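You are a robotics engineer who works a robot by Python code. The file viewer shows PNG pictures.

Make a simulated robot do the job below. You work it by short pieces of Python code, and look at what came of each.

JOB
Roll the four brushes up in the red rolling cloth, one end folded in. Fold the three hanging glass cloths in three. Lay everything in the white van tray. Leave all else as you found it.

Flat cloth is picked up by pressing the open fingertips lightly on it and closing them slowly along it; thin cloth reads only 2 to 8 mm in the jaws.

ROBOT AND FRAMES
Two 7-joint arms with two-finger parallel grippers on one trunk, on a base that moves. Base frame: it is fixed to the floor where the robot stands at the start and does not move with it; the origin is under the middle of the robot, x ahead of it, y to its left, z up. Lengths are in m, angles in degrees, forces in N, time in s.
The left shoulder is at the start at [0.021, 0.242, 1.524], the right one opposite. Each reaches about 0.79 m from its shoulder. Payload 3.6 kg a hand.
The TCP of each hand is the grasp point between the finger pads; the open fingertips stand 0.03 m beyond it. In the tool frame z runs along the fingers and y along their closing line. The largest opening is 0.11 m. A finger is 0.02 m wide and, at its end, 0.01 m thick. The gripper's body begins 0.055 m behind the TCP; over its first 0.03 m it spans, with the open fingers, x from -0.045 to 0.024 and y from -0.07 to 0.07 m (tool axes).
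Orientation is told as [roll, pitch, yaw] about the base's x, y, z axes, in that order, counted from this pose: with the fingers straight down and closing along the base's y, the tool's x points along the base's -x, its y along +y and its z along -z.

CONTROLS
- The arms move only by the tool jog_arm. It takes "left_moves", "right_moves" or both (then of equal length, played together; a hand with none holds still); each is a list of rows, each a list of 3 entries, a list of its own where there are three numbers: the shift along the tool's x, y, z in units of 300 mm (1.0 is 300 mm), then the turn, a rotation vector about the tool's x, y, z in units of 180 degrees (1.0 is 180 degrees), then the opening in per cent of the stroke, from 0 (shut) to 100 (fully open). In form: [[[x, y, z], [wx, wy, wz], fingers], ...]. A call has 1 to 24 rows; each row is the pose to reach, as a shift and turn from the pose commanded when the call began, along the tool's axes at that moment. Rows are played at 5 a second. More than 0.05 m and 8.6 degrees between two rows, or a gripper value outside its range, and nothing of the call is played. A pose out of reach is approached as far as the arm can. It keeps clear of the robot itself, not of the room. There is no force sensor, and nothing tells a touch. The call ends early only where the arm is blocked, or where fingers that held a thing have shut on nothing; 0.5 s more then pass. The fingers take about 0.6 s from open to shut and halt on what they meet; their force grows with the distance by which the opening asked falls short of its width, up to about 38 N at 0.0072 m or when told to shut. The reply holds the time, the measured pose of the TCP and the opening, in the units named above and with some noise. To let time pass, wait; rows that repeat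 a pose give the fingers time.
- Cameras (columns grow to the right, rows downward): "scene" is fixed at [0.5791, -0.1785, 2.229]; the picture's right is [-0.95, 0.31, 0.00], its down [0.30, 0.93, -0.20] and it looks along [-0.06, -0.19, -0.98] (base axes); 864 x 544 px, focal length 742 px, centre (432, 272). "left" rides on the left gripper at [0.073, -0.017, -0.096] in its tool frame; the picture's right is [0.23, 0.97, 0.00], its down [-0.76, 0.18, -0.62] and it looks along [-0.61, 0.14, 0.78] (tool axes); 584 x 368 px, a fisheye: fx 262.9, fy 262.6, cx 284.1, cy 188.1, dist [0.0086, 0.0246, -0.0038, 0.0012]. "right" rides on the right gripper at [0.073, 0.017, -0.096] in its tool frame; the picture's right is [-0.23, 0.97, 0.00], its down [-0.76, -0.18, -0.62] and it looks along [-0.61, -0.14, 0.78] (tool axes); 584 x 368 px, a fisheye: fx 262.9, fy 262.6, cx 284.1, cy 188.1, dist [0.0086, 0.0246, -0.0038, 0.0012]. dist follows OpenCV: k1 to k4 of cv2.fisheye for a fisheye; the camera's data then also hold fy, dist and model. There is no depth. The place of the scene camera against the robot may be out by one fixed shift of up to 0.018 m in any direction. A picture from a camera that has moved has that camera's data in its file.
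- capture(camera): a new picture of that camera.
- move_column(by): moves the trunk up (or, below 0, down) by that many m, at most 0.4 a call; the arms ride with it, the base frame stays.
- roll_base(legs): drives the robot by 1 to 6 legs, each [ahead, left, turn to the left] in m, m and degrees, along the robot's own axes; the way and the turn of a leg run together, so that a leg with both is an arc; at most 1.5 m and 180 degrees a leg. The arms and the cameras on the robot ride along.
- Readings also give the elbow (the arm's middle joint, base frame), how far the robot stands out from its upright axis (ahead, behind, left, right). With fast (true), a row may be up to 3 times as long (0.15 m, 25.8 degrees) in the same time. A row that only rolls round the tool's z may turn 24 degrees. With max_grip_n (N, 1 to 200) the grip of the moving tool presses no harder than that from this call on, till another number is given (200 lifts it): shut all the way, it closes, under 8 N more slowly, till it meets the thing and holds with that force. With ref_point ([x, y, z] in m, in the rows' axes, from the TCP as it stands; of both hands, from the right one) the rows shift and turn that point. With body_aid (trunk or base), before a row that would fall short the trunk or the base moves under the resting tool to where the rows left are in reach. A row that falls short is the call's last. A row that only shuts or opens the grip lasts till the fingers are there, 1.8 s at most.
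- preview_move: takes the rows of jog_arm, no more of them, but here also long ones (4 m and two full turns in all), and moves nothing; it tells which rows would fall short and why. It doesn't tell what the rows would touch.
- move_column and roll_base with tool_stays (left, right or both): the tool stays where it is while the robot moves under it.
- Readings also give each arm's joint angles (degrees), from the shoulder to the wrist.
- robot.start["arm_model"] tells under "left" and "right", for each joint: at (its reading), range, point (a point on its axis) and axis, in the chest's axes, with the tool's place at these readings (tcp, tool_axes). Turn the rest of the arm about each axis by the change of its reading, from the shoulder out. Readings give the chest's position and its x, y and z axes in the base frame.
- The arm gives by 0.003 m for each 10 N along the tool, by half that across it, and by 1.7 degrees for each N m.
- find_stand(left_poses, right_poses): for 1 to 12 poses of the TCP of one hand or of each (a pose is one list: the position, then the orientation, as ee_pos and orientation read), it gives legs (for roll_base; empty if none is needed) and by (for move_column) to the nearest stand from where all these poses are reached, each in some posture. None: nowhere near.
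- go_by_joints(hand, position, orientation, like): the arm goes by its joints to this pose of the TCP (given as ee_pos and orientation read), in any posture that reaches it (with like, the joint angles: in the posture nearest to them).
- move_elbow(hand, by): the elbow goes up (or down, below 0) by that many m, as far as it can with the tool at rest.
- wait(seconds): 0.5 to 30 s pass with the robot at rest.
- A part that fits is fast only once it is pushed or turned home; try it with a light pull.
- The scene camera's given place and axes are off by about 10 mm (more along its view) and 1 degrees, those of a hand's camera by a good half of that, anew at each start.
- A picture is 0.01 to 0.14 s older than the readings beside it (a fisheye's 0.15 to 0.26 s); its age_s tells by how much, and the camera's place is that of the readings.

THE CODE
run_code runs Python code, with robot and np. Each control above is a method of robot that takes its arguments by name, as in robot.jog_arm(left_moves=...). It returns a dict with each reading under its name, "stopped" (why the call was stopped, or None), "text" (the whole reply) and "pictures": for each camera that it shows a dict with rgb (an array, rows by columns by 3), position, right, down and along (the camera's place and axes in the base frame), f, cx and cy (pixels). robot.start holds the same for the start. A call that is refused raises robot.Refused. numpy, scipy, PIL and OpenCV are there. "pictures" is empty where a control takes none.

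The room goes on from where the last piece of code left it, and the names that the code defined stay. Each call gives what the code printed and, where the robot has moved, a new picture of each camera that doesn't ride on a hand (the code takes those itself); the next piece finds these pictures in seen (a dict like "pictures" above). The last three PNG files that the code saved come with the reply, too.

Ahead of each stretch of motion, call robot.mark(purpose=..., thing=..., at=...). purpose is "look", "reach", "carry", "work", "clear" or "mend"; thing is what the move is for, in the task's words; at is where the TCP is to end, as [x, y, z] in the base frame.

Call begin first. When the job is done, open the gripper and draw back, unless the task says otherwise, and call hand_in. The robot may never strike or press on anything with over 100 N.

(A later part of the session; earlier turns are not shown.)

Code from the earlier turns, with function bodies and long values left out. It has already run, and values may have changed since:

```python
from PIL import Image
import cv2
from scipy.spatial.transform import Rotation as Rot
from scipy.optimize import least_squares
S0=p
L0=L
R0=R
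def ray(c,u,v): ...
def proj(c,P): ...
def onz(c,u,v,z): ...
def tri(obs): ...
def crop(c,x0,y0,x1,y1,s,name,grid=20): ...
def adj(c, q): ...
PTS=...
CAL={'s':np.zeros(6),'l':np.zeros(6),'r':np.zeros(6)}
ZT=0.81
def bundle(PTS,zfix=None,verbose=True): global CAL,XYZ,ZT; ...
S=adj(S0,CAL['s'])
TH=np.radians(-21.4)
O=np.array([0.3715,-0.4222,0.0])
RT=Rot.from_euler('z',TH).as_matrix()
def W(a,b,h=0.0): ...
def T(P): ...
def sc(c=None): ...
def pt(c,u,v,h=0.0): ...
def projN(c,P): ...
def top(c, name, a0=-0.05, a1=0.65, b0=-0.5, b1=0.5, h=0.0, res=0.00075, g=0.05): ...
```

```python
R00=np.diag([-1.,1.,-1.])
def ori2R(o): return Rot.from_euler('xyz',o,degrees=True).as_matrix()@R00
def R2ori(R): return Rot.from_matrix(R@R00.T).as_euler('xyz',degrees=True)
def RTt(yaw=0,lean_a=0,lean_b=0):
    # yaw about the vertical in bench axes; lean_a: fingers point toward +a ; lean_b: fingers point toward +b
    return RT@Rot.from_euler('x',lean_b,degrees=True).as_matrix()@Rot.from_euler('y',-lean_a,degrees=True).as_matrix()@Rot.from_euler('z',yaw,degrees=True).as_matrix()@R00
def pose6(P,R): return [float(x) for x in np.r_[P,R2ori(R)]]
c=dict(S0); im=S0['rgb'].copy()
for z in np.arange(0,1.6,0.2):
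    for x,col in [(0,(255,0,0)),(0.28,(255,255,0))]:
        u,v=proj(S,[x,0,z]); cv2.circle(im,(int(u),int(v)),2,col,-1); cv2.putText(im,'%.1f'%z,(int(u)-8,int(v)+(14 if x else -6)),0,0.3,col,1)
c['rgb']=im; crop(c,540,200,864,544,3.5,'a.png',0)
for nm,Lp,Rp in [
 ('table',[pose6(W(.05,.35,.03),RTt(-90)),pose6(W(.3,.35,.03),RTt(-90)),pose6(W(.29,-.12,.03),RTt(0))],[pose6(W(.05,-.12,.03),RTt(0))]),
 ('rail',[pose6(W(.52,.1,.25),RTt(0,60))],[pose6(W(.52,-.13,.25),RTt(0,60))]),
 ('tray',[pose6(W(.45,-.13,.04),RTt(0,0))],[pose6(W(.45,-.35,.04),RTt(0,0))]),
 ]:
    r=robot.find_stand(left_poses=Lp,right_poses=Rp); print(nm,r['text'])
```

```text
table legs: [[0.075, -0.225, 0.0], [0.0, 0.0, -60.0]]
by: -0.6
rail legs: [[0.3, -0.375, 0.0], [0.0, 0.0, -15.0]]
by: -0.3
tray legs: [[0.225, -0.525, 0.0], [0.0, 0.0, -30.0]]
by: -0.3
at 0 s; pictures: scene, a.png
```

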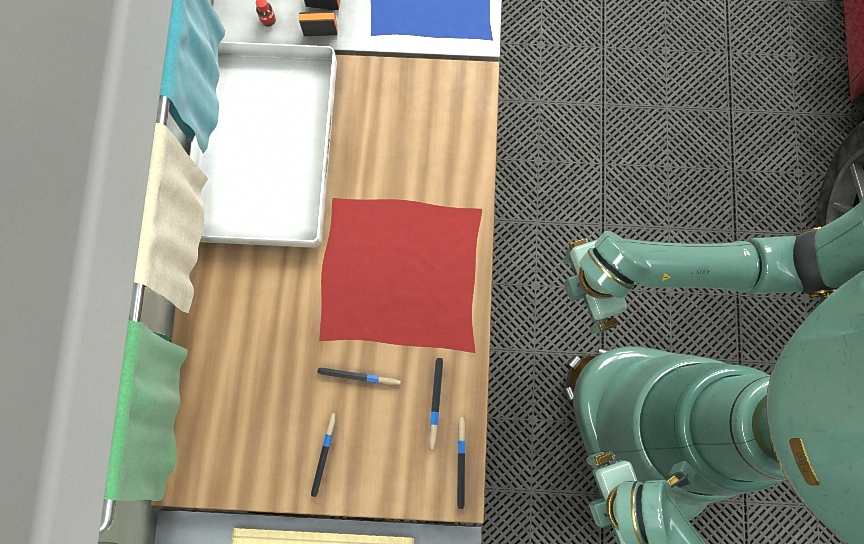

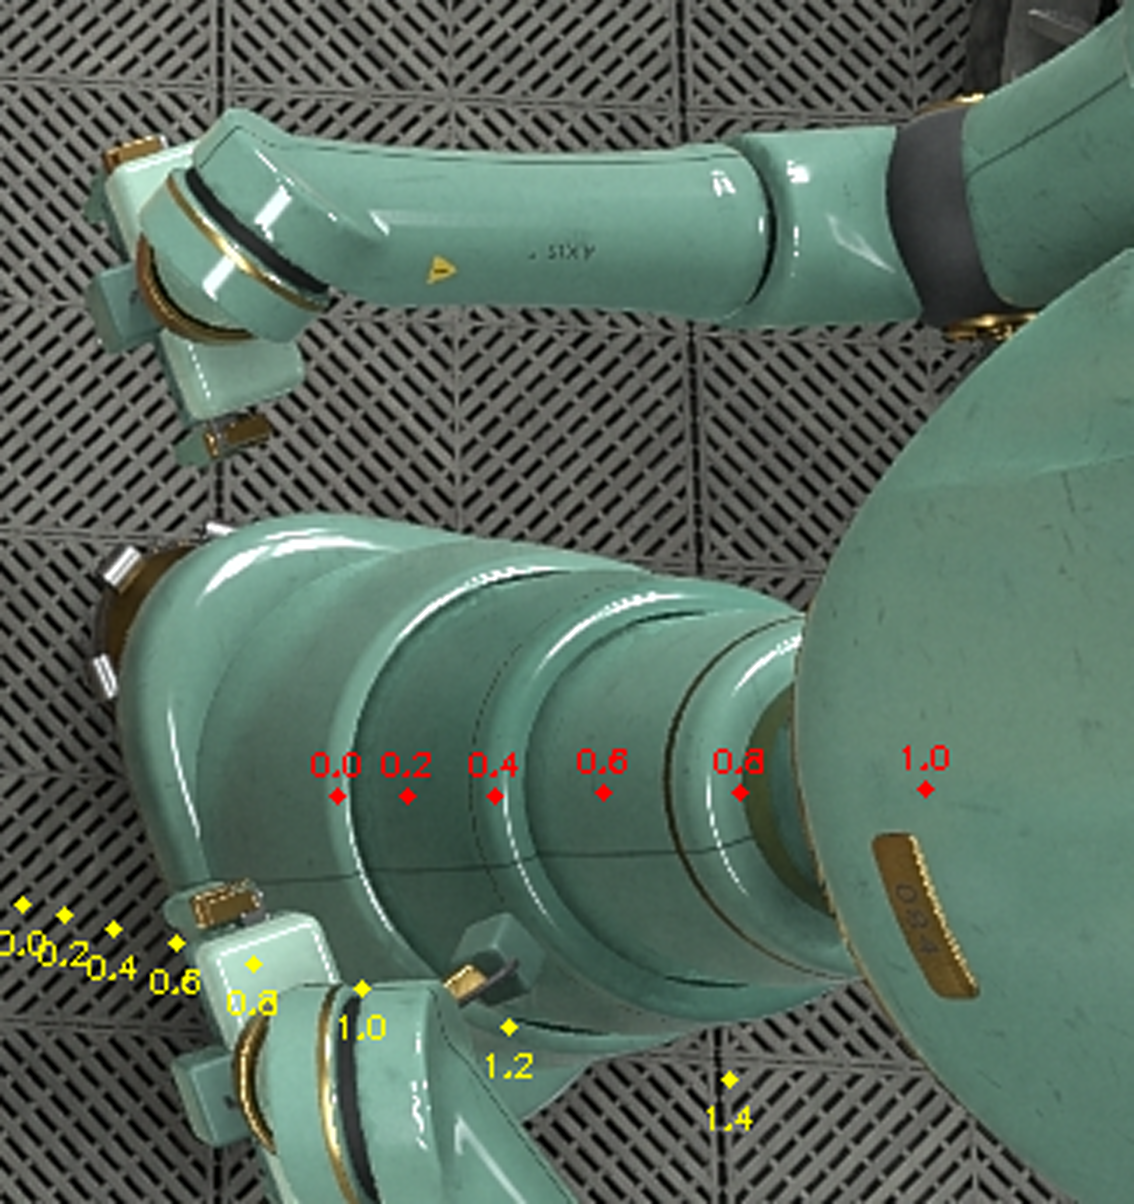

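```python
AM=robot.start['arm_model']
def fk(side,q,pts=False):
    m=AM[side]; Rm=np.eye(3); t=np.zeros(3); PP=[];AX=[]
    for i in range(7):
        ax=np.array(m['axis'][i]);ax=ax/np.linalg.norm(ax); p0=np.array(m['point'][i])
        PP.append(Rm@p0+t); AX.append(Rm@ax)
        Ri=cv2.Rodrigues(ax*np.radians(q[i]-m['at'][i]))[0]
        t=Rm@(p0-Ri@p0)+t; Rm=Rm@Ri
    P=Rm@np.array(m['tcp'])+t; Rt=Rm@np.array(m['tool_axes']).T
    return (P,Rt,np.array(PP),np.array(AX)) if pts else (P,Rt)
def ik(side,P,Rt,q0,it=60,marg=3):
    rg=np.array(AM[side]['range']); lo=rg[:,0]+marg; hi=rg[:,1]-marg; q=np.clip(np.array(q0,float),lo,hi)
    for _ in range(it):
        p_,R_,PP,AX=fk(side,q,True)
        e=np.r_[P-p_,0.2*Rot.from_matrix(Rt@R_.T).as_rotvec()]
        if np.linalg.norm(e)<2e-4: break
        J=np.vstack([np.cross(AX,p_-PP).T,0.2*AX.T])
        w=np.ones(7)
        for _2 in range(3):
            Jw=J*w; dq=w*(Jw.T@np.linalg.solve(Jw@Jw.T+4e-4*np.eye(6),e))
            bad=((q+np.degrees(dq)>hi)&(q>=hi-.01))|((q+np.degrees(dq)<lo)&(q<=lo+.01))
            if not bad.any(): break
            w[bad]=0
        dq=np.degrees(dq); dq*=min(1,15/max(1e-9,np.abs(dq).max())); q=np.clip(q+dq,lo,hi)
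    return q,np.linalg.norm(e)
def chestpose(a,b,z,hd=0): 
    C=W(a,b,0); C[2]=z; return C,RT@Rot.from_euler('z',hd,degrees=True).as_matrix()
def test(side,ch,P,Rt,q0):
    C,Rc=ch; return ik(side,Rc.T@(P-C),Rc.T@Rt,q0)
qL=robot.start['left_joint angles'];qR=robot.start['right_joint angles']
for z in [1.2,1.3,1.4]:
  ch=chestpose(-0.24,0.05,z); print('z',z)
  for side,q0,a,b,h,y,la in [('left',qL,.045,.36,.03,-90,0),('left',qL,.3,.36,.03,-90,0),('left',qL,.3,.36,.03,-90,15),('left',qL,.26,.2,.03,0,0),('left',qL,.2,.06,.03,0,0),('left',qL,.2,.06,.03,-180,0),('left',qL,.05,.11,.03,0,0),('right',qR,.05,-.11,.03,0,0),
      ('left',qL,.29,-.12,.03,0,15),('right',qR,.13,-.12,.03,0,0),('right',qR,.29,.12,.03,0,15),('left',qL,.13,.12,.03,0,0),('right',qR,.45,-.2,.04,0,35)]:
    q,e=test(side,ch,W(a,b,h),RTt(y,la),q0); print(side,a,b,y,la,np.round(q),round(e,4))
print(onz(S,767,410,1.0),onz(S,767,410,1.1),onz(S,730,425,0.85),onz(S,575,400,0.15),onz(S,568,375,0.05))
```

```text
z 1.2
left 0.045 0.36 -90 0 [ 41.  71. -71. 127.  89. -93.  -6.] 0.0
left 0.3 0.36 -90 0 [  59.   33.  -62.   60.   96. -104.  -36.] 0.0
left 0.3 0.36 -90 15 [ 57.  43. -67.  77.  83. -84. -33.] 0.0001
left 0.26 0.2 0 0 [  57.   22.  -65.   74.   94. -111.   81.] 0.0
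left 0.2 0.06 0 0 [  55.    7.  -70.   77.   92. -117.  101.] 0.0001
left 0.2 0.06 -180 0 [  60.    8.  -76.   77.   95. -111.  -80.] 0.0002
left 0.05 0.11 0 0 [  47.   24.  -78.  117.   96. -125.  129.] 0.0
right 0.05 -0.11 0 0 [ -6. -20.  -6. 127.  85. 161. 100.] 0.0133
left 0.29 -0.12 0 15 [ 66. -20. -82.  37.  72. -79.  84.] 0.0451
right 0.13 -0.12 0 0 [ 11. -20.   2. 110.  85. 161.  99.] 0.0073
right 0.29 0.12 0 15 [ 42. -20. -25.  58. 144. 110. 169.] 0.0426
left 0.13 0.12 0 0 [  50.   22.  -72.  102.   96. -121.  113.] 0.0001
right 0.45 -0.2 0 35 [ 57.  -6.  23.  33. 147.  62. 154.] 0.0002
z 1.3
left 0.045 0.36 -90 0 [ 37.  64. -80. 113.  74. -77. -12.] 0.0001
left 0.3 0.36 -90 0 [ 56.  23. -66.  38.  88. -84. -54.] 0.0001
left 0.3 0.36 -90 15 [ 53.  36. -75.  61.  77. -66. -43.] 0.0001
left 0.26 0.2 0 0 [ 51.  16. -67.  57.  81. -93.  65.] 0.0002
left 0.2 0.06 0 0 [ 49.   3. -72.  61.  77. -98.  85.] 0.0001
left 0.2 0.06 -180 0 [ 55.   4. -85.  61.  85. -90. -94.] 0.0002
left 0.05 0.11 0 0 [  37.   23.  -79.  103.   75. -108.  111.] 0.0
right 0.05 -0.11 0 0 [ -9. -16.  -3. 112. 117. 129. 130.] 0.0001
left 0.29 -0.12 0 15 [ 56. -20. -83.  31.  59. -63.  77.] 0.0678
right 0.13 -0.12 0 0 [  6. -13.   0.  96. 120. 129. 132.] 0.0002
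right 0.29 0.12 0 15 [ 37. -20. -17.  47. 154.  85. 169.] 0.0656
left 0.13 0.12 0 0 [  42.   19.  -75.   89.   78. -103.   97.] 0.0
right 0.45 -0.2 0 35 [ 61.  -1.  49.   5. 131.  31. 164.] 0.0276
z 1.4
left 0.045 0.36 -90 0 [ 35.  53. -88.  93.  65. -61. -19.] 0.0
left 0.3 0.36 -90 0 [ 53.   8. -68.   5.  86. -61. -78.] 0.0307
left 0.3 0.36 -90 15 [ 50.  14. -75.  16.  85. -45. -75.] 0.0002
left 0.26 0.2 0 0 [ 51.  -4. -67.  11.  74. -65.  35.] 0.0048
left 0.2 0.06 0 0 [ 46. -14. -73.  19.  68. -69.  57.] 0.0002
left 0.2 0.06 -180 0 [  49.  -14.  -88.   19.   81.  -67. -122.] 0.0002
left 0.05 0.11 0 0 [ 31.  17. -82.  83.  60. -88.  96.] 0.0
right 0.05 -0.11 0 0 [ -8. -20.   6.  92. 131.  99. 143.] 0.0
left 0.29 -0.12 0 15 [ 50. -20. -97.  24.  59. -45.  76.] 0.1049
right 0.13 -0.12 0 0 [  8. -18.  11.  76. 131.  98. 145.] 0.0
right 0.29 0.12 0 15 [ 39. -20.  -6.  25. 161.  58. 169.] 0.091
left 0.13 0.12 0 0 [ 37.  12. -77.  67.  65. -83.  81.] 0.0001
right 0.45 -0.2 0 35 [ 53. -11.  84.  23. 125.  23. 138.] 0.0765
[ 0.047  -0.0418  1.    ] [ 0.0901 -0.0535  1.1   ] [ 0.0569 -0.0211  0.85  ] [ 0.1716 -0.1356  0.15  ] [ 0.146  -0.2068  0.05  ]
at 0 s; pictures: none, as the robot has not moved
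```

```python
from scipy.spatial.transform import Slerp
import time
CMD={}; GR={'left':0.11,'right':0.11}; LAST=robot.start
def meas(r,s): return np.array(r[s+'_ee_pos'],float), ori2R(r[s+'_orientation'])
def sync(r,sides=('left','right')):
    for s in sides: CMD[s]=meas(r,s)
def tang(R):
    # yaw, lean_a, lean_b in bench axes (inverse of RTt)
    e=Rot.from_matrix(RT.T@R@R00.T).as_euler('zyx',degrees=True); return np.array([e[0],-e[1],e[2]])
def show(r,sides=('left','right')):
    global LAST; LAST=r
    for s in sides:
        P,Rm=meas(r,s)
        print(s,'T',T(P),'ang',np.round(tang(Rm),1),'w',r[s+'_width'],'| meas-cmd mm',np.round(1000*RT.T@(P-CMD[s][0]),1),'deg',np.round(np.degrees(RT.T@Rot.from_matrix(Rm@CMD[s][1].T).as_rotvec()),1),'q',np.round(r[s+'_joint angles']).astype(int).tolist())
    if r['stopped']: print('STOPPED',r['stopped'])
def base(r):
    x,y,h=r['robot x, y, heading']; print('base T',T([x,y,0])[:2],'hd',round(h-np.degrees(TH),1),'chest',T(r['chest position']),r['chest position'][2],'out',r['stands out'],'t',r['time'])
def leg_to(a,b,hd=0):
    x,y,h=LAST['robot x, y, heading']; d=W(a,b)[:2]-[x,y]; h=np.radians(h)
    d=np.array([[np.cos(h),np.sin(h)],[-np.sin(h),np.cos(h)]])@d; th=TH+np.radians(hd)-h
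    if abs(th)>1e-4:
        V=np.array([[np.sin(th),-(1-np.cos(th))],[1-np.cos(th),np.sin(th)]])/th; d=np.linalg.solve(V,d)
    return [float(d[0]),float(d[1]),float(np.degrees(th))]
def wp(a,b,h,yaw=0,la=0,lb=0,g=None,v=0.045,rad=0.03,tip=True):
    # waypoint for the point between the fingertips (tip=True) or the TCP, bench axes
    Rm=RTt(yaw,la,lb); P=W(a,b,h)
    if tip: P=P-0.03*Rm[:,2]
    return dict(P=P,R=Rm,g=g,v=v,rad=rad)
def dense(s,wps,n=60):
    Ps=[CMD[s][0]]+[w['P'] for w in wps]; Rs=[CMD[s][1]]+[w['R'] for w in wps]; gs=[GR[s]]
    for w in wps: gs.append(gs[-1] if w['g'] is None else w['g'])
    K=len(wps); t=np.linspace(0,K,K*n+1); Ps=np.array(Ps)
    P=np.stack([np.interp(t,np.arange(K+1),Ps[:,i]) for i in range(3)],1)
    for k in range(1,K):
        l0=np.linalg.norm(Ps[k]-Ps[k-1]); l1=np.linalg.norm(Ps[k+1]-Ps[k]); rad=wps[k-1]['rad']
        if rad<=0 or min(l0,l1)<1e-4: continue
        f0=min(rad/l0,0.5); f1=min(rad/l1,0.5)
        A=Ps[k]+(Ps[k-1]-Ps[k])*f0; B=Ps[k]+(Ps[k+1]-Ps[k])*f1
        m=(t>k-f0)&(t<k+f1); u=np.where(t[m]<k,0.5*(t[m]-(k-f0))/f0,0.5+0.5*(t[m]-k)/f1)[:,None]
        P[m]=(1-u)**2*A+2*u*(1-u)*Ps[k]+u**2*B
    Rr=Slerp(np.arange(K+1),Rot.from_matrix(np.array(Rs)))(t)
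    g=np.interp(t,np.arange(K+1),gs)
    v=np.array([wps[min(int(x+1e-9),K-1)]['v'] for x in t[:-1]])
    c=np.maximum(np.linalg.norm(np.diff(P,axis=0),axis=1)/v,np.degrees((Rr[1:]*Rr[:-1].inv()).magnitude())/8.2)
    c=np.maximum(c,np.abs(np.diff(g))/np.array([wps[min(int(x+1e-9),K-1)].get('gv',0.03) for x in t[:-1]]))
    return t,P,Rr,g,c
def plan(left=None,right=None,ease=True):
    D={s:dense(s,w) for s,w in (('left',left),('right',right)) if w}
    c=np.max([d[4] for d in D.values()],0)+1e-6; cum=np.r_[0,np.cumsum(c)]; tot=cum[-1]
    if ease and tot>2.0:
        N=int(np.ceil(tot+1.0)); st=np.ones(N); st[0]=st[-1]=0.5
    else:
        N=max(1,int(np.ceil(tot-1e-3))); st=np.ones(N)
    cs=np.cumsum(st)/st.sum()*tot; out={}
    for s,(t,P,Rr,g,_) in D.items():
        tt=np.clip(np.interp(cs,cum,t),0,t[-1])
        out[s]=[(np.array([np.interp(x,t,P[:,i]) for i in range(3)]),Rm,float(np.interp(x,t,g))) for x,Rm in zip(tt,Slerp(t,Rr)(tt).as_matrix())]
    return out
def rows(s,seq):
    P0,Rc=CMD[s]
    return [[(Rc.T@(P-P0)/0.3).tolist(),(Rot.from_matrix(Rc.T@Rm).as_rotvec()/np.pi).tolist(),float(np.clip(g/0.11*100,0,100))] for P,Rm,g in seq]
def prev(pl):
    N=len(next(iter(pl.values()))); idx=np.unique(np.round(np.linspace(0,N-1,min(N,24))).astype(int))
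    r=robot.preview_move(**{s+'_moves':rows(s,[q[i] for i in idx]) for s,q in pl.items()}); print('rows',N,'preview:',r['text']); return r
def play(pl,**kw):
    N=len(next(iter(pl.values()))); nc=int(np.ceil(N/24)); cuts=np.round(np.linspace(0,N,nc+1)).astype(int)
    for i0,i1 in zip(cuts[:-1],cuts[1:]):
        r=robot.jog_arm(**{s+'_moves':rows(s,q[i0:i1]) for s,q in pl.items()},**kw)
        for s,q in pl.items(): CMD[s]=q[i1-1][:2]; GR[s]=q[i1-1][2]
        far=max(np.linalg.norm(meas(r,s)[0]-CMD[s][0]) for s in pl)
        if r['stopped'] or far>0.015: print('!!',r['text']); break
    show(r,tuple(pl)); return r
def go(left=None,right=None,ease=True,**kw): return play(plan(left,right,ease),**kw)
def mark(p,thing,P): robot.mark(purpose=p,thing=thing,at=[float(x) for x in P])
def cap(s,name=None,scale=2):
    c=robot.capture(camera=s)['pictures'][s]
    if name: Image.fromarray(cv2.resize(c['rgb'],None,fx=scale,fy=scale,interpolation=cv2.INTER_CUBIC)).save(name)
    return c
sync(robot.start)
for z in [1.22,1.28]:
  ch=chestpose(-0.22,0.03,z); print('z',z)
  for side,q0,a,b,h,y,la,lb in [('left',qL,.045,.36,.03,-90,0,0),('left',qL,.3,.36,.03,-100,0,0),('left',qL,.1,.24,.03,90,0,0),('left',qL,.1,.24,.03,-270,0,0),('left',qL,.11,-.02,.03,-90,0,0),('left',qL,.11,-.02,.03,-270,0,0),('left',qL,.26,.2,.03,-180,0,0),
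      ('left',qL,.28,.13,.03,-90,0,0),('right',qR,.06,.13,.03,90,0,0),('left',qL,.28,-.02,.03,-90,0,20),('right',qR,.06,-.02,.03,90,0,20),
      ('left',qL,.3,.03,.03,0,15,0),('right',qR,.3,-.11,.03,0,15,0),('left',qL,.04,.03,.03,0,30,0),('right',qR,.04,-.11,.03,0,30,0),('right',qR,.0,-.11,.03,0,0,0)]:
    q,e=test(side,ch,W(a,b,h),RTt(y,la,lb),q0 if y>-150 else np.r_[q0[:6],-100]); print(side,a,b,y,la,lb,np.round(q),round(e,4))
lg=leg_to(-0.23,0.04); print(lg)
mark('reach','brush',W(0.11,0.036,0.24))
r=robot.roll_base(legs=[lg]); sync(r); show(r); base(r)
```

```text
z 1.22
left 0.045 0.36 -90 0 0 [ 38.  75. -73. 128.  83. -85. -10.] 0.0001
left 0.3 0.36 -100 0 0 [  56.   38.  -63.   64.   95. -100.  -47.] 0.0001
left 0.1 0.24 90 0 0 [   0.    1.   -7.  120.   73. -161.  169.] 0.0137
left 0.1 0.24 -270 0 0 [  52.   51.  -82.  120.   89. -101. -169.] 0.0028
left 0.11 -0.02 -90 0 0 [  53.    4.  -83.   91.   91. -115.   31.] 0.0
left 0.11 -0.02 -270 0 0 [  52.    4.  -82.   91.   91. -116. -149.] 0.0
left 0.26 0.2 -180 0 0 [  52.   26.  -64.   79.   91. -110. -100.] 0.0
left 0.28 0.13 -90 0 0 [  59.   15.  -70.   67.   91. -105.   -9.] 0.0
right 0.06 0.13 90 0 0 [ 14. -20. -49.  90. 115. 151.  78.] 0.0
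left 0.28 -0.02 -90 0 20 [  68.  -20.  -90.   29.   93. -105.   -4.] 0.0248
right 0.06 -0.02 90 0 20 [  1.   4. -28. 121. 149. 139.  75.] 0.0001
left 0.3 0.03 0 15 0 [ 57.   1. -70.  62.  69. -96.  85.] 0.0002
right 0.3 -0.11 0 15 0 [ 28. -17.   2.  79. 126. 113. 144.] 0.0
left 0.04 0.03 0 30 0 [  35.   13.  -90.  120.   56. -136.  143.] 0.0001
right 0.04 -0.11 0 30 0 [-34. -20. -15. 137. 131.  89. 149.] 0.0
right 0.0 -0.11 0 0 0 [-19. -16. -15. 134.  86. 161. 108.] 0.0001
z 1.28
left 0.045 0.36 -90 0 0 [ 36.  70. -79. 119.  74. -76. -13.] 0.0001
left 0.3 0.36 -100 0 0 [ 54.  33. -66.  53.  90. -89. -56.] 0.0001
left 0.1 0.24 90 0 0 [   4.   21.  -24.  111.   71. -133.  169.] 0.0001
left 0.1 0.24 -270 0 0 [  86.   36. -136.  111.   79.  -55. -169.] 0.0002
left 0.11 -0.02 -90 0 0 [  49.    3.  -86.   82.   82. -104.   22.] 0.0
left 0.11 -0.02 -270 0 0 [  48.    3.  -84.   82.   81. -106. -158.] 0.0
left 0.26 0.2 -180 0 0 [  49.   23.  -65.   70.   83.  -99. -109.] 0.0
left 0.28 0.13 -90 0 0 [ 56.  11. -74.  56.  85. -94. -18.] 0.0002
right 0.06 0.13 90 0 0 [ 10. -20. -46.  81. 127. 129.  91.] 0.0001
left 0.28 -0.02 -90 0 20 [ 62. -20. -90.  26.  84. -94.  -9.] 0.0387
right 0.06 -0.02 90 0 20 [ -5.  -0. -24. 112. 154. 123.  75.] 0.0
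left 0.3 0.03 0 15 0 [ 53.  -3. -72.  50.  62. -83.  77.] 0.0001
right 0.3 -0.11 0 15 0 [ 27. -18.   7.  70. 131.  97. 150.] 0.0
left 0.04 0.03 0 30 0 [  31.   14.  -93.  111.   41. -119.  133.] 0.0001
right 0.04 -0.11 0 30 0 [-35. -20. -10. 127. 140.  74. 155.] 0.0001
right 0.0 -0.11 0 0 0 [-23. -19. -10. 125. 111. 130. 130.] 0.0002
[0.22384378766731838, -0.26506654868126095, -21.599999999999998]
left T [0.1115 0.0344 0.2424] ang [-0.2 -0.3 -0.3] w 0.1099 | meas-cmd mm [0. 0. 0.] deg [0. 0. 0.] q [41, 8, -78, 83, 74, -104, 103]
right T [ 0.0362 -0.2722  0.2269] ang [-0.2  0.3  0.2] w 0.1099 | meas-cmd mm [0. 0. 0.] deg [0. 0. 0.] q [-12, 1, 13, 112, 140, 124, 125]
base T [-0.2336  0.0433] hd 0.1 chest [-0.2309  0.0388  0.7063] 1.5239 out [0.4, 0.3, 0.32, 0.38] t 3.4
at 3 s; pictures: scene
```

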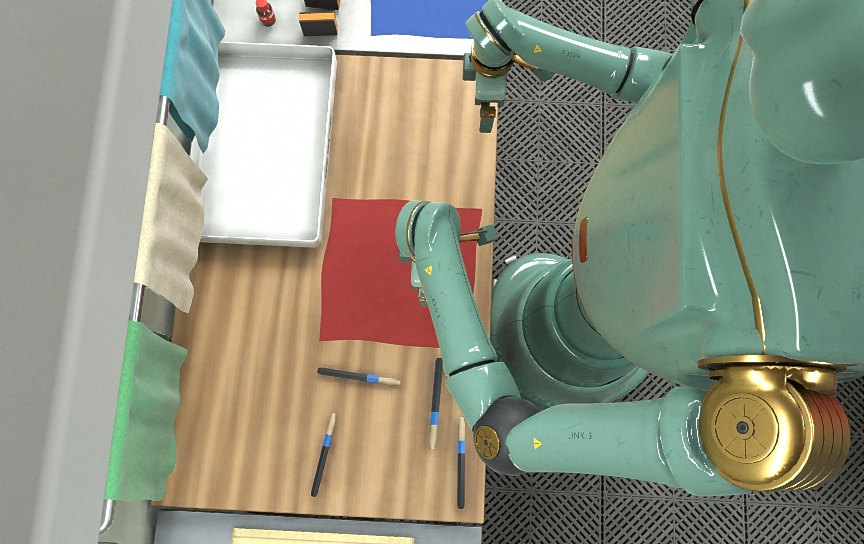

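```python
S1=seen['scene']
L1=cap('left','l.png',2.5); R1=cap('right','r.png',2.5)
for z in [1.0,1.05,1.1,1.15,1.2,1.3]: print(z,T(onz(S,574,237,z)))
```

```text
1.0 [-0.1251 -0.0383  0.1824]
1.05 [-0.1158 -0.0247  0.2324]
1.1 [-0.1065 -0.0111  0.2824]
1.15 [-0.0972  0.0026  0.3324]
1.2 [-0.088   0.0162  0.3824]
1.3 [-0.0694  0.0435  0.4824]
at 3 s; pictures: l.png, r.png
```

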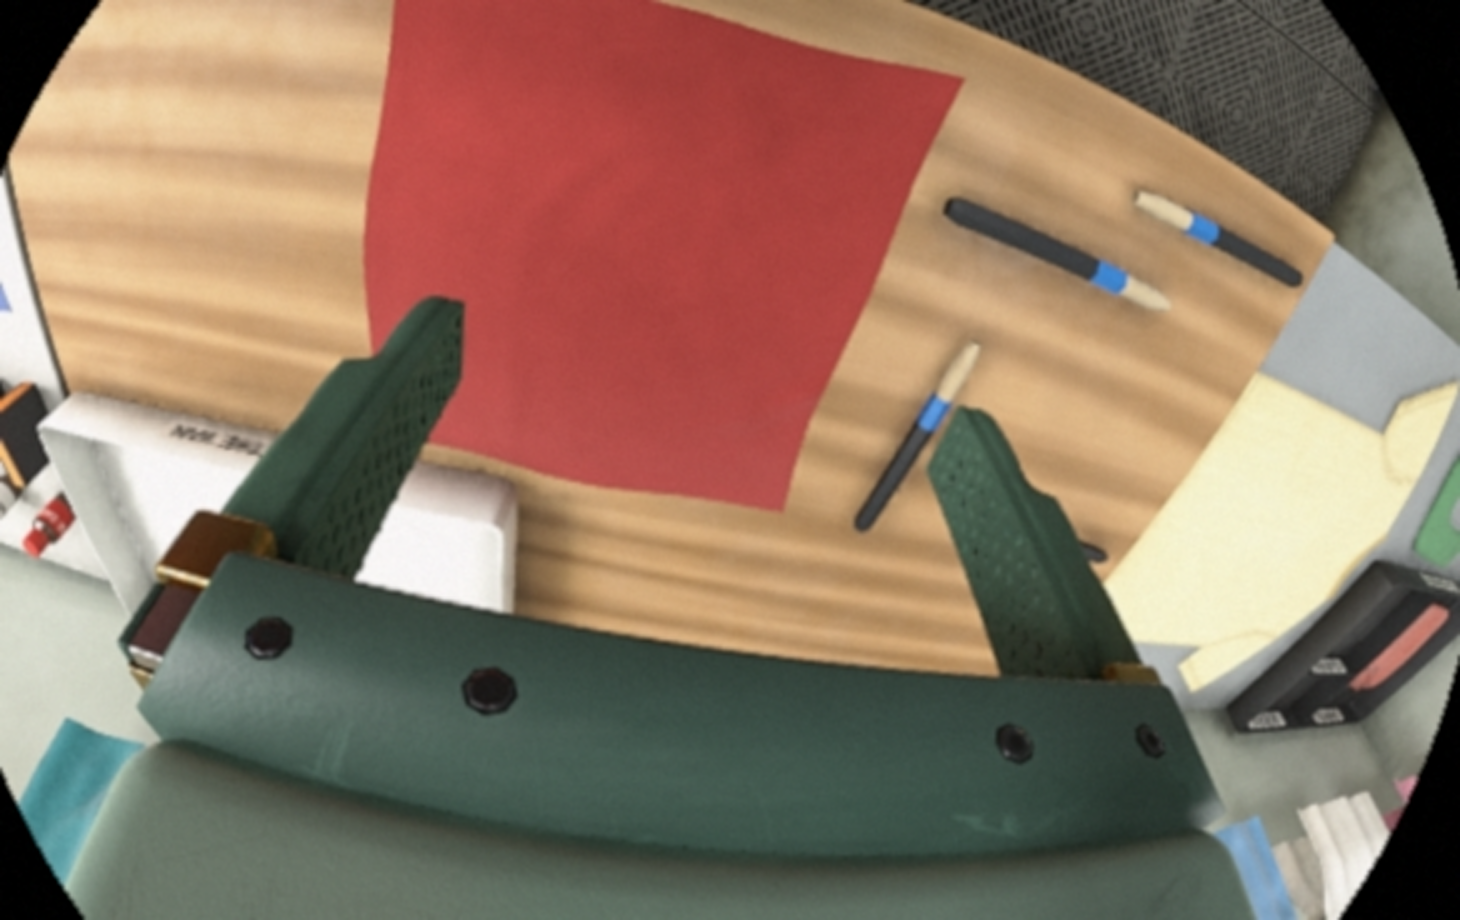

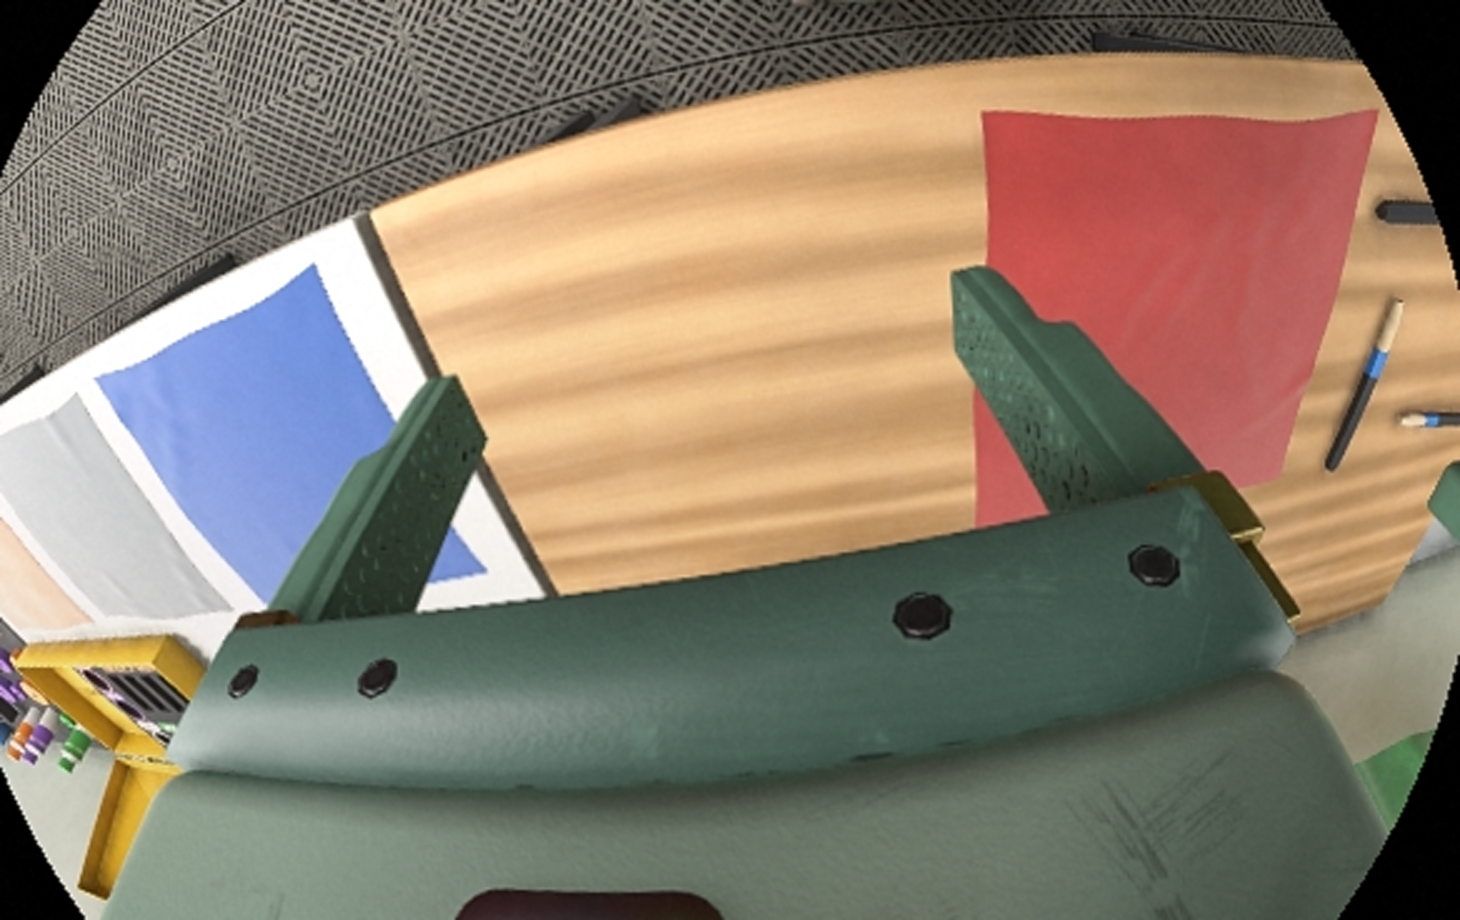

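```python
def up(X,Y,s=2.5): return ((X+0.5)/s-0.5,(Y+0.5)/s-0.5)
def addp(n,k,c,uv,h='keep'):
    if n not in PTS: PTS[n]=(None if h=='keep' else h,[])
    PTS[n][1].append((k,c,uv[0],uv[1]))
for n,uv,h in [('rFL',(319,340.5),.002),('b1e',(317,370),.008),('b1t',(400.3,382),.008),('b3e',(313,496),.008),('b3t',(333.3,412.3),.008),('blueNL',(492.3,39.5),None),('trayNR',(333,46),None)]: addp(n,'s',S0,uv,h)
for n,X in dict(rNL=(964,78),rFL=(784,511),b2e=(945,206),b2t=(1168,305),b4t=(1136,198),b4e=(1301,281),b4f=(1215,236),b1t=(976,344),b1e=(860,529),b3e=(1106,556),tL=(1332,234),trayNR=(42,428)).items(): addp(n,'l',L1,up(*X))
for n,X in dict(rNR=(982,111),rNL=(1378,110),rFL=(1281,477),tR=(370,211),b2e=(1377,211),b1t=(1399,299),b1e=(1331,470),b3t=(1401,419),blueNL=(316,264),blueFL=(486,573)).items(): addp(n,'r',R1,up(*X))
bundle(PTS); S=adj(S0,CAL['s'])
for n in XYZ: print(n,T(XYZ[n]))
for s,c in (('left',L1),('right',R1)):
    P,Rm=CMD[s]; cc=adj(c,CAL[s[0]])
    print(s,[np.round((proj(cc,P+Rm@[x,y,0.03])+0.5)*2.5).tolist() for y in(-.055,.055) for x in (.01,-.01)])
print('teal corner',tri([(adj(L1,CAL['l']),*up(68,718)),(S,224,29)]), T(tri([(adj(L1,CAL['l']),*up(68,718)),(S,224,29)])[0]))
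```

```text
ZT 0.8165292658487028 +- 0.00379519426248315 cost 9.136406224145716
s [ 0.0022 -0.0063  0.0052] [0.6302 0.1416 0.4307]
l [0.0013 0.0001 0.0005] [-0.4114  0.3063 -0.2144]
r [-0.0018  0.0011  0.0008] [ 0.4061 -0.2395 -0.5483]
rNL [ 0.4512 -0.2953  0.8184] [[0.0, -0.0], [0.0, 0.1], [0.0, 0.4], [-0.2, 0.3], [0.0, -0.8]]
rNR [ 0.345  -0.5588  0.8184] [[0.1, -0.1], [0.2, -0.0], [0.1, 0.3]]
b2e [ 0.5183 -0.3076  0.8242] [[-0.1, -0.4], [0.5, -0.1], [-0.1, 0.3], [0.3, 0.2], [1.2, -0.2]]
b4e [ 0.5686 -0.0364  0.8254] [[0.1, 0.1], [-0.3, 0.8], [-0.6, -0.3]]
b4f [ 0.5362 -0.1285  0.8269] [[0.0, 0.3], [-0.5, 0.6], [-0.8, -0.9]]
b4t [ 0.5147 -0.1903  0.8255] [[-0.1, 0.2], [-0.7, -0.4], [-0.0, -0.3]]
b2t [ 0.5852 -0.1527  0.8253] [[-0.0, -0.0], [0.4, -0.5], [-0.3, 0.2]]
tR [ 0.2078 -0.8463  0.8164] [[0.2, 0.1], [-0.3, -0.4], [0.1, 1.3]]
tL [0.5382 0.0008 0.8157] [[-0.1, -0.2], [0.4, -0.2], [1.4, 0.4]]
blueFL [ 0.4407 -0.9871  0.8178] [[0.0, -0.2], [-0.2, -0.1], [1.2, -0.2]]
trayTop [ 0.6674 -0.5864  0.8669] [[0.1, -0.1], [0.4, 0.3]]
rFL [ 0.7246 -0.4098  0.8186] [[0.1, -0.0], [0.3, 0.3], [-0.4, -0.0]]
b1e [ 0.7436 -0.357   0.825 ] [[-0.1, -0.1], [0.4, 0.0], [-0.3, -0.7]]
b1t [ 0.6024 -0.2863  0.8246] [[-0.1, 0.0], [-0.1, -0.8], [0.3, 0.2]]
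b3e [ 0.8152 -0.1414  0.8242] [[0.1, 0.0], [-0.0, 0.5]]
b3t [ 0.737  -0.2723  0.8248] [[0.1, 0.1], [-0.5, 0.2]]
blueNL [ 0.2026 -0.9001  0.8114] [[-0.1, 0.1], [-0.4, -0.1]]
trayNR [ 0.5245 -0.9582  0.8686] [[-0.2, 0.2], [-1.1, -0.6]]
rNL [0.0279 0.1472 0.0019]
rNR [ 0.0251 -0.1368  0.0018]
b2e [0.0949 0.1602 0.0077]
b4e [0.0428 0.4311 0.0089]
b4f [0.0462 0.3335 0.0104]
b4t [0.0487 0.2682 0.009 ]
b2t [0.1006 0.3289 0.0088]
tR [ 0.0023 -0.4546 -0.0002]
tL [ 0.0008  0.4547 -0.0009]
blueFL [ 0.2706 -0.5007  0.0012]
trayTop [ 0.3354 -0.0449  0.0503]
rFL [0.3242 0.1404 0.002 ]
b1e [0.3227 0.1965 0.0084]
b1t [0.1654 0.2108 0.0081]
b3e [0.3106 0.4234 0.0076]
b3t [0.2856 0.2729 0.0083]
blueNL [ 0.0171 -0.5066 -0.0051]
trayNR [ 0.338  -0.4432  0.0521]
left [[456.0, 293.0], [454.0, 372.0], [939.0, 392.0], [906.0, 458.0]]
right [[481.0, 388.0], [513.0, 455.0], [964.0, 292.0], [966.0, 372.0]]
teal corner (array([ 0.7043, -0.9707,  1.0127]), [0.0013, 0.0013]) [ 0.51   -0.3893  0.1961]
at 3 s; pictures: none, as the robot has not moved
```

```python
TIPS=[]
for s,c,X in (('left',L1,[(463,303),(461,378),(959,408),(928,470)]),('right',R1,[(457,376),(487,439),(951,273),(953,350)])):
    P,Rm=CMD[s]
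    for (x,y),uv in zip([(x,y) for y in(-.055,.055) for x in (.01,-.01)],X): TIPS.append((s[0],c,P+Rm@[x,y,0.03],np.array(up(*uv))))
def bundle(PTS,zfix=None,verbose=False):
    global CAL,ZT,XYZ,S
    names=list(PTS)
    x0=np.r_[CAL['s'],CAL['l'],CAL['r'],ZT,np.concatenate([tri([(adj(c,CAL[k]),u,v) for k,c,u,v in PTS[n][1]])[0] if len(PTS[n][1])>1 else onz(PTS[n][1][0][1],*PTS[n][1][0][2:],ZT) for n in names])]
    sig={'s':np.r_[.012,.012,.018,np.radians([.8,.8,.8])],'l':np.r_[.004,.004,.006,np.radians([.5,.5,.5])]}; sig['r']=sig['l']
    def f(x):
        q={'s':x[:6],'l':x[6:12],'r':x[12:18]}; zt=x[18]; res=[q[k]/sig[k] for k in q]; ch={}
        def A(k,c):
            if id(c) not in ch: ch[id(c)]=adj(c,q[k])
            return ch[id(c)]
        if zfix is not None: res.append([(zt-zfix)/0.001])
        for k,c,P,uv in TIPS: res.append((proj(A(k,c),P)-uv)/1.5)
        for i,n in enumerate(names):
            P=x[19+3*i:22+3*i]; h,obs=PTS[n]
            if h is not None: res.append([(P[2]-zt-h)/0.002])
            for k,c,u,v in obs: res.append((proj(A(k,c),P)-[u,v])/(0.6 if k=='s' else 1.5))
        return np.concatenate(res)
    s=least_squares(f,x0,loss='soft_l1'); x=s.x
    CAL={'s':x[:6],'l':x[6:12],'r':x[12:18]}; ZT=x[18]; S=adj(S0,CAL['s'])
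    XYZ={n:x[19+3*i:22+3*i] for i,n in enumerate(names)}
    cov=np.linalg.pinv(s.jac.T@s.jac)
    print('ZT',ZT,'+-',np.sqrt(cov[18,18]),'cost',s.cost)
    for k in CAL: print(k,CAL[k][:3],np.degrees(CAL[k][3:]))
    print('tips',[np.round(proj(adj(c,CAL[k]),P)-uv,1).tolist() for k,c,P,uv in TIPS])
    for n in names: print(n,T(XYZ[n]),[np.round(proj(adj(c,CAL[k]),XYZ[n])-[u,v],1).tolist() for k,c,u,v in PTS[n][1]] if verbose else '')
bundle(PTS,verbose=True)
mark('reach','brush',W(0.11,0.035,0.15))
r=robot.move_column(by=-0.09); sync(r); show(r); base(r)
r=robot.move_column(by=-0.15,tool_stays='both'); sync(r); show(r); base(r)
```

```text
ZT 0.8125888249208748 +- 0.001677566378779309 cost 19.58394179897091
s [ 0.0024 -0.0065  0.01  ] [0.5966 0.0099 0.4264]
l [-0.0031 -0.0041  0.0045] [-0.9361  0.6208 -0.0375]
r [0.0036 0.0048 0.0056] [ 0.8695 -0.6008 -0.7457]
tips [[-0.0, -0.8], [-0.2, 1.5], [-0.1, -2.1], [-1.9, -0.5], [-0.1, -1.1], [1.3, 1.6], [0.2, -0.4], [0.9, 2.3]]
rNL [0.0308 0.1473 0.0018] [[0.1, 0.1], [-0.6, 0.7], [-2.0, -0.1], [1.2, 1.1], [-0.7, -1.8]]
rNR [ 0.0288 -0.1356  0.0028] [[-0.1, 0.3], [-0.4, -0.2], [-0.8, -0.1]]
b2e [0.0977 0.1604 0.0075] [[0.0, -0.2], [0.2, 0.4], [-1.8, 0.1], [1.5, 0.9], [0.9, -1.0]]
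b4e [0.0456 0.4308 0.009 ] [[0.1, 0.1], [-0.2, 0.7], [-0.9, -0.1]]
b4f [0.049  0.3331 0.0101] [[0.1, 0.1], [-0.5, 0.7], [-0.8, -0.5]]
b4t [0.0514 0.2679 0.0085] [[0.0, 0.1], [-2.4, -0.6], [0.3, 0.2]]
b2t [0.1034 0.3287 0.0084] [[0.0, -0.0], [0.5, -0.5], [-0.3, 0.4]]
tR [ 0.006  -0.454   0.0004] [[0.1, 0.0], [0.7, -1.0], [0.0, 1.1]]
tL [ 0.0036  0.4545 -0.0006] [[-0.0, -0.2], [0.6, -0.2], [1.2, 0.8]]
blueFL [ 0.2735 -0.4987  0.0036] [[0.0, -0.1], [-0.0, -0.3], [0.9, 0.0]]
trayTop [ 0.3389 -0.0457  0.0468] [[0.0, -0.1], [0.4, 0.3]]
rFL [0.3273 0.1402 0.0018] [[0.0, -0.1], [0.8, 0.0], [-0.2, 0.4]]
b1e [0.3257 0.1964 0.0081] [[-0.1, -0.1], [0.8, -0.4], [0.1, -0.3]]
b1t [0.1683 0.2106 0.0079] [[-0.1, -0.1], [0.4, -0.5], [0.3, -0.1]]
b3e [0.3135 0.4233 0.0082] [[-0.0, 0.0], [-0.3, -0.2]]
b3t [0.2886 0.2727 0.0079] [[0.0, 0.0], [-0.0, 0.4]]
blueNL [ 0.0207 -0.5038 -0.0012] [[-0.0, 0.0], [-0.3, -0.1]]
trayNR [ 0.3416 -0.4452  0.0481] [[-0.1, 0.1], [-0.8, -0.5]]
left T [0.1103 0.0366 0.1581] ang [-0.1 -0.2 -0.4] w 0.1099 | meas-cmd mm [0. 0. 0.] deg [0. 0. 0.] q [36, 7, -71, 84, 71, -109, 102]
right T [ 0.0355 -0.2703  0.1431] ang [-0.2  0.3  0.1] w 0.1099 | meas-cmd mm [0. 0. 0.] deg [0. 0. 0.] q [-12, 0, 13, 112, 140, 124, 125]
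base T [-0.234   0.0436] hd 0.2 chest [-0.2286  0.041   0.6213] 1.4339 out [0.4, 0.3, 0.32, 0.38] t 5.1
left T [0.1106 0.0358 0.1581] ang [-0.1 -0.1 -0.3] w 0.1099 | meas-cmd mm [0. 0. 0.] deg [0. 0. 0.] q [55, 11, -72, 107, 106, -137, 136]
right T [ 0.0357 -0.2707  0.1429] ang [-0.1  0.5  0.2] w 0.1099 | meas-cmd mm [0. 0. 0.] deg [0. 0. 0.] q [-6, 36, 1, 138, 147, 164, 135]
base T [-0.234   0.0436] hd 0.2 chest [-0.2063  0.0408  0.4705] 1.2831 out [0.41, 0.3, 0.33, 0.5] t 7.7
at 8 s; pictures: scene
```

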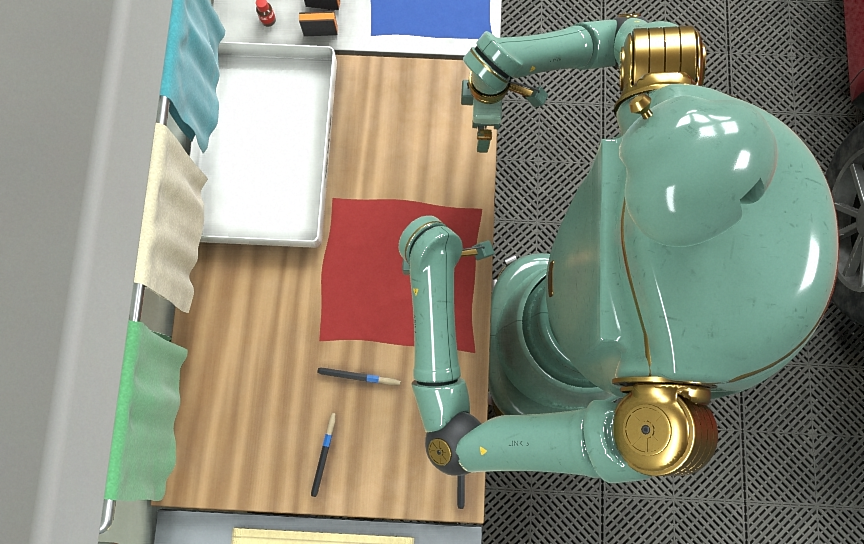

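```python
print(r['chest axes'])
L2=cap('left'); R2=cap('right')
def brush(e,t,d=0.072):
    e=T(XYZ[e])[:2]; t=T(XYZ[t])[:2]; u=(t-e)/np.linalg.norm(t-e); return e+d*u,np.degrees(np.arctan2(u[1],u[0])),np.linalg.norm(t-e)
for n in '1234': print(n,brush('b%se'%n,'b%st'%n))
g4,y4,_=brush('b4e','b4t')
pl=plan(left=[wp(0.07,0.27,0.10,-70,g=0.06,rad=0.08),wp(g4[0],g4[1],0.045,y4,g=0.045)])
prev(pl)
mark('reach','brush',pl['left'][-1][0])
r=play(pl)
L3=cap('left','l.png',2.5)
```

```text
[[0.9281, -0.3645, -0.0755], [0.3656, 0.9308, 0.0002], [0.0702, -0.0278, 0.9971]]
1 (array([0.2539, 0.2028]), np.float64(174.8458623692155), np.float64(0.1579717176917373))
2 (array([0.1002, 0.2324]), np.float64(88.06457871482284), np.float64(0.16839111706972523))
3 (array([0.3017, 0.3523]), np.float64(-99.3833547587921), np.float64(0.15262178807721036))
4 (array([0.0482, 0.3588]), np.float64(-87.96946060312236), np.float64(0.16300726154362566))
rows 13 preview: every row is in reach
left T [0.0486 0.3581 0.0746] ang [-88.  -0.  -0.] w 0.0444 | meas-cmd mm [ 0.4 -0.7 -0.4] deg [ 0.  0. -0.] q [-2, 56, -22, 127, 82, -110, -11]
at 12 s; pictures: scene, l.png
```

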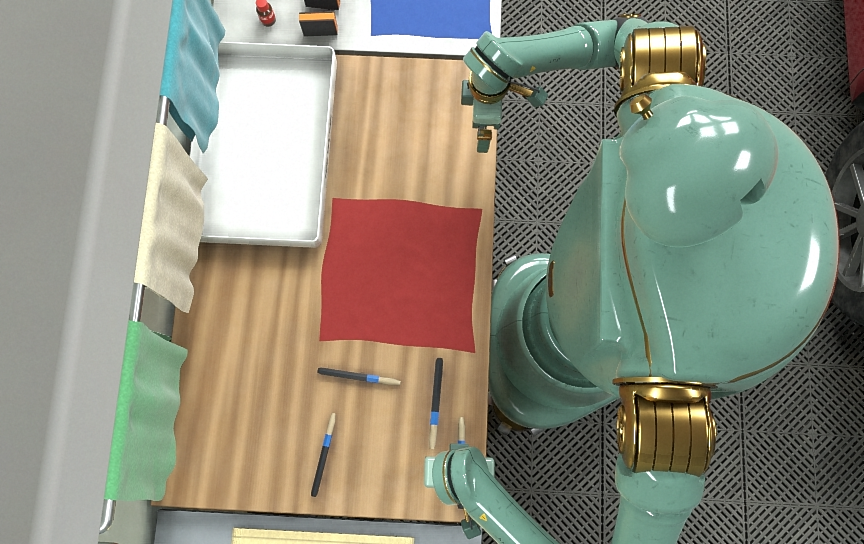

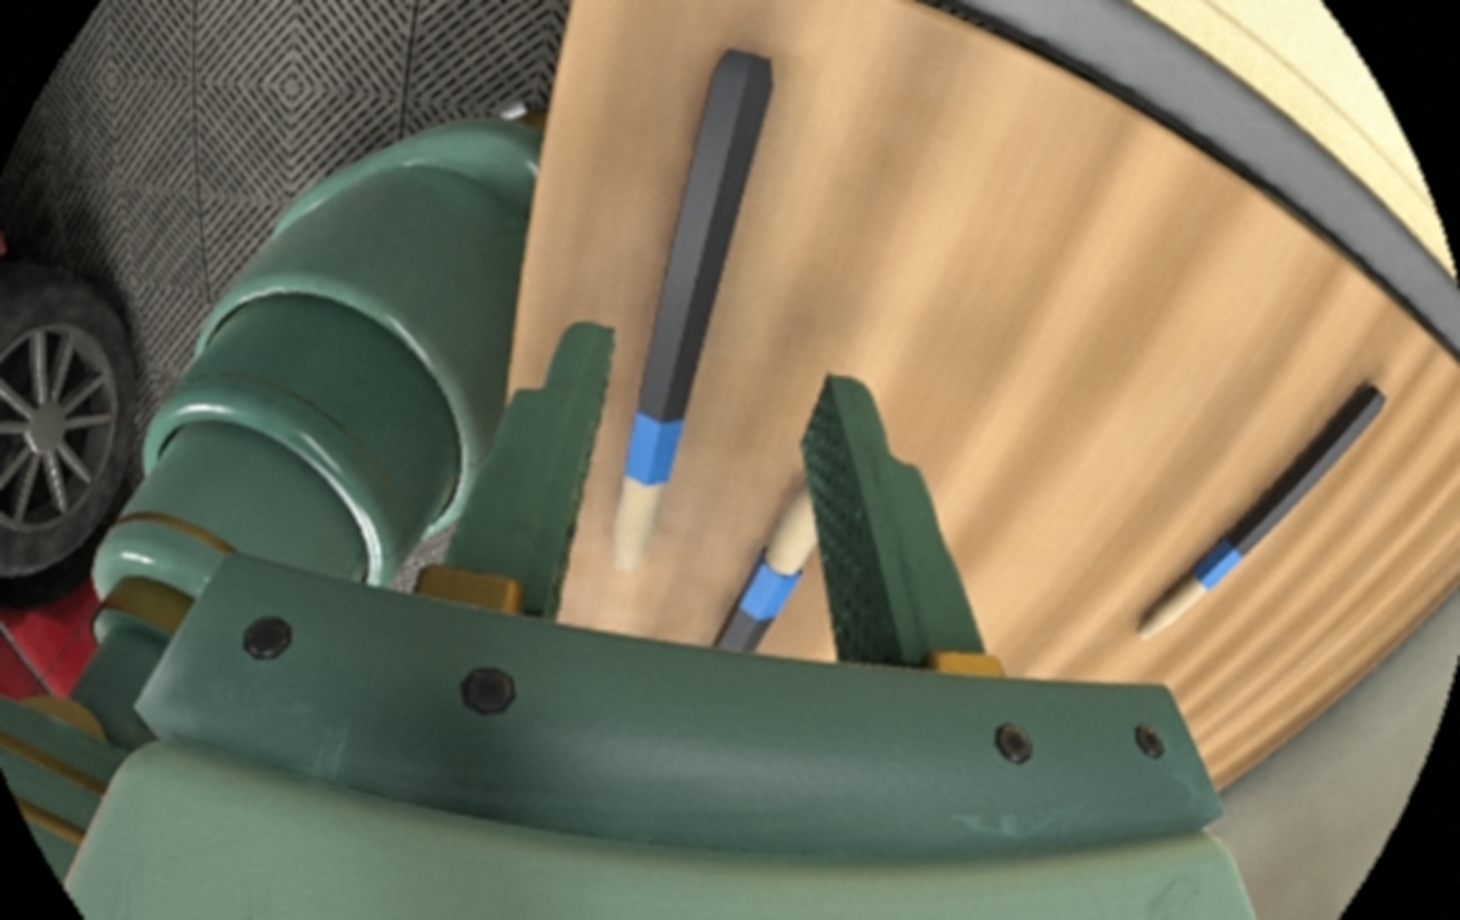

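```python
for n,X in dict(b4e=(748,60),b4f=(660,416),b4t=(624,568),b3e=(1378,391),b3t=(1141,636)).items():
    print(n,pt(adj(L3,CAL['l']),*up(*X),0.008),T(XYZ[n])); addp(n,'l',L3,up(*X))
P,Rm=meas(r,'left')
for (x,y),uv in zip([(.01,-.0222),(.01,.0222),(-.01,.0222)],[(613,328),(829,374),(802,441)]): 
    print(np.round((proj(adj(L3,CAL['l']),P+Rm@[x,y,0.03])+.5)*2.5),uv); TIPS.append(('l',L3,P+Rm@[x,y,0.03],np.array(up(*uv))))
bundle(PTS,verbose=True)
Image.fromarray(cv2.resize(L2['rgb'],None,fx=2.5,fy=2.5,interpolation=cv2.INTER_CUBIC)).save('l.png')
Image.fromarray(cv2.resize(R2['rgb'],None,fx=2.5,fy=2.5,interpolation=cv2.INTER_CUBIC)).save('r.png')
```

```text
b4e [0.0376 0.4232 0.008 ] [0.0456 0.4308 0.009 ]
b4f [0.0415 0.3236 0.008 ] [0.049  0.3331 0.0101]
b4t [0.0434 0.257  0.008 ] [0.0514 0.2679 0.0085]
b3e [0.3109 0.4187 0.008 ] [0.3135 0.4233 0.0082]
b3t [0.2913 0.2621 0.008 ] [0.2886 0.2727 0.0079]
[625. 332.] (613, 328)
[832. 375.] (829, 374)
[803. 447.] (802, 441)
ZT 0.815120896787646 +- 0.0015313738749621946 cost 32.07795076172048
s [ 0.0062 -0.0093  0.0191] [0.5431 0.0777 0.0747]
l [-0.002  -0.001   0.0033] [ 0.2235  0.5089 -0.2653]
r [0.0033 0.0064 0.0051] [ 1.4729 -0.4854 -0.9758]
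tips [[0.2, -1.3], [-0.3, 1.0], [-2.1, -1.9], [-3.5, -0.1], [0.5, -1.5], [1.6, 1.3], [-0.1, 0.1], [0.6, 2.8], [3.7, 1.0], [-0.9, 0.1], [-1.4, 2.4]]
rNL [0.0255 0.1448 0.0023] [[-0.0, 0.3], [-0.8, 0.1], [-2.9, 0.1], [0.8, 0.8], [-0.9, -2.3]]
rNR [ 0.0251 -0.136   0.0028] [[-0.2, 0.4], [-1.7, -0.3], [-0.8, -0.3]]
b2e [0.0918 0.158  0.0076] [[-0.1, -0.1], [-0.3, 0.0], [-2.7, 0.4], [1.5, 0.4], [0.8, -1.5]]
b4e [0.0379 0.4253 0.009 ] [[0.4, -0.2], [-1.3, 0.6], [-0.3, -1.1], [0.9, -0.6]]
b4f [0.0419 0.3286 0.0107] [[0.3, 0.1], [-1.7, 0.3], [-0.4, -1.5], [1.0, -0.4]]
b4t [0.0447 0.264  0.0093] [[0.2, 0.1], [-2.9, -0.4], [0.5, -0.8], [1.8, -0.2]]
b2t [0.0965 0.3249 0.008 ] [[-0.1, 0.1], [-0.4, -0.4], [0.2, -0.1]]
tR [ 0.0042 -0.4524  0.0004] [[0.1, -0.0], [0.3, -1.2], [0.3, 1.0]]
tL [-0.0034  0.4492 -0.0006] [[-0.1, -0.1], [-0.1, -0.2], [1.6, -0.0]]
blueFL [ 0.2701 -0.4959  0.0011] [[-0.0, -0.1], [-0.6, -0.6], [0.8, 0.1]]
trayTop [ 0.3321 -0.0451  0.0466] [[0.0, -0.0], [0.2, 0.1]]
rFL [0.3194 0.1388 0.001 ] [[0.1, -0.2], [1.3, 0.8], [0.2, 0.3]]
b1e [0.3175 0.1944 0.0073] [[-0.1, -0.2], [1.5, 0.5], [0.5, -0.4]]
b1t [0.1616 0.2078 0.0078] [[-0.2, -0.1], [0.7, -0.6], [0.4, -0.5]]
b3e [0.3043 0.4199 0.008 ] [[-0.1, 0.1], [1.3, 1.2], [-1.3, 0.2]]
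b3t [0.2805 0.2703 0.0083] [[-0.1, -0.0], [0.7, 0.5], [-0.8, -0.4]]
blueNL [ 0.019  -0.5013 -0.0006] [[-0.0, 0.0], [-0.1, -0.0]]
trayNR [ 0.3367 -0.4407  0.0489] [[-0.0, 0.0], [-0.3, -0.2]]
at 12 s; pictures: l.png, r.png
```

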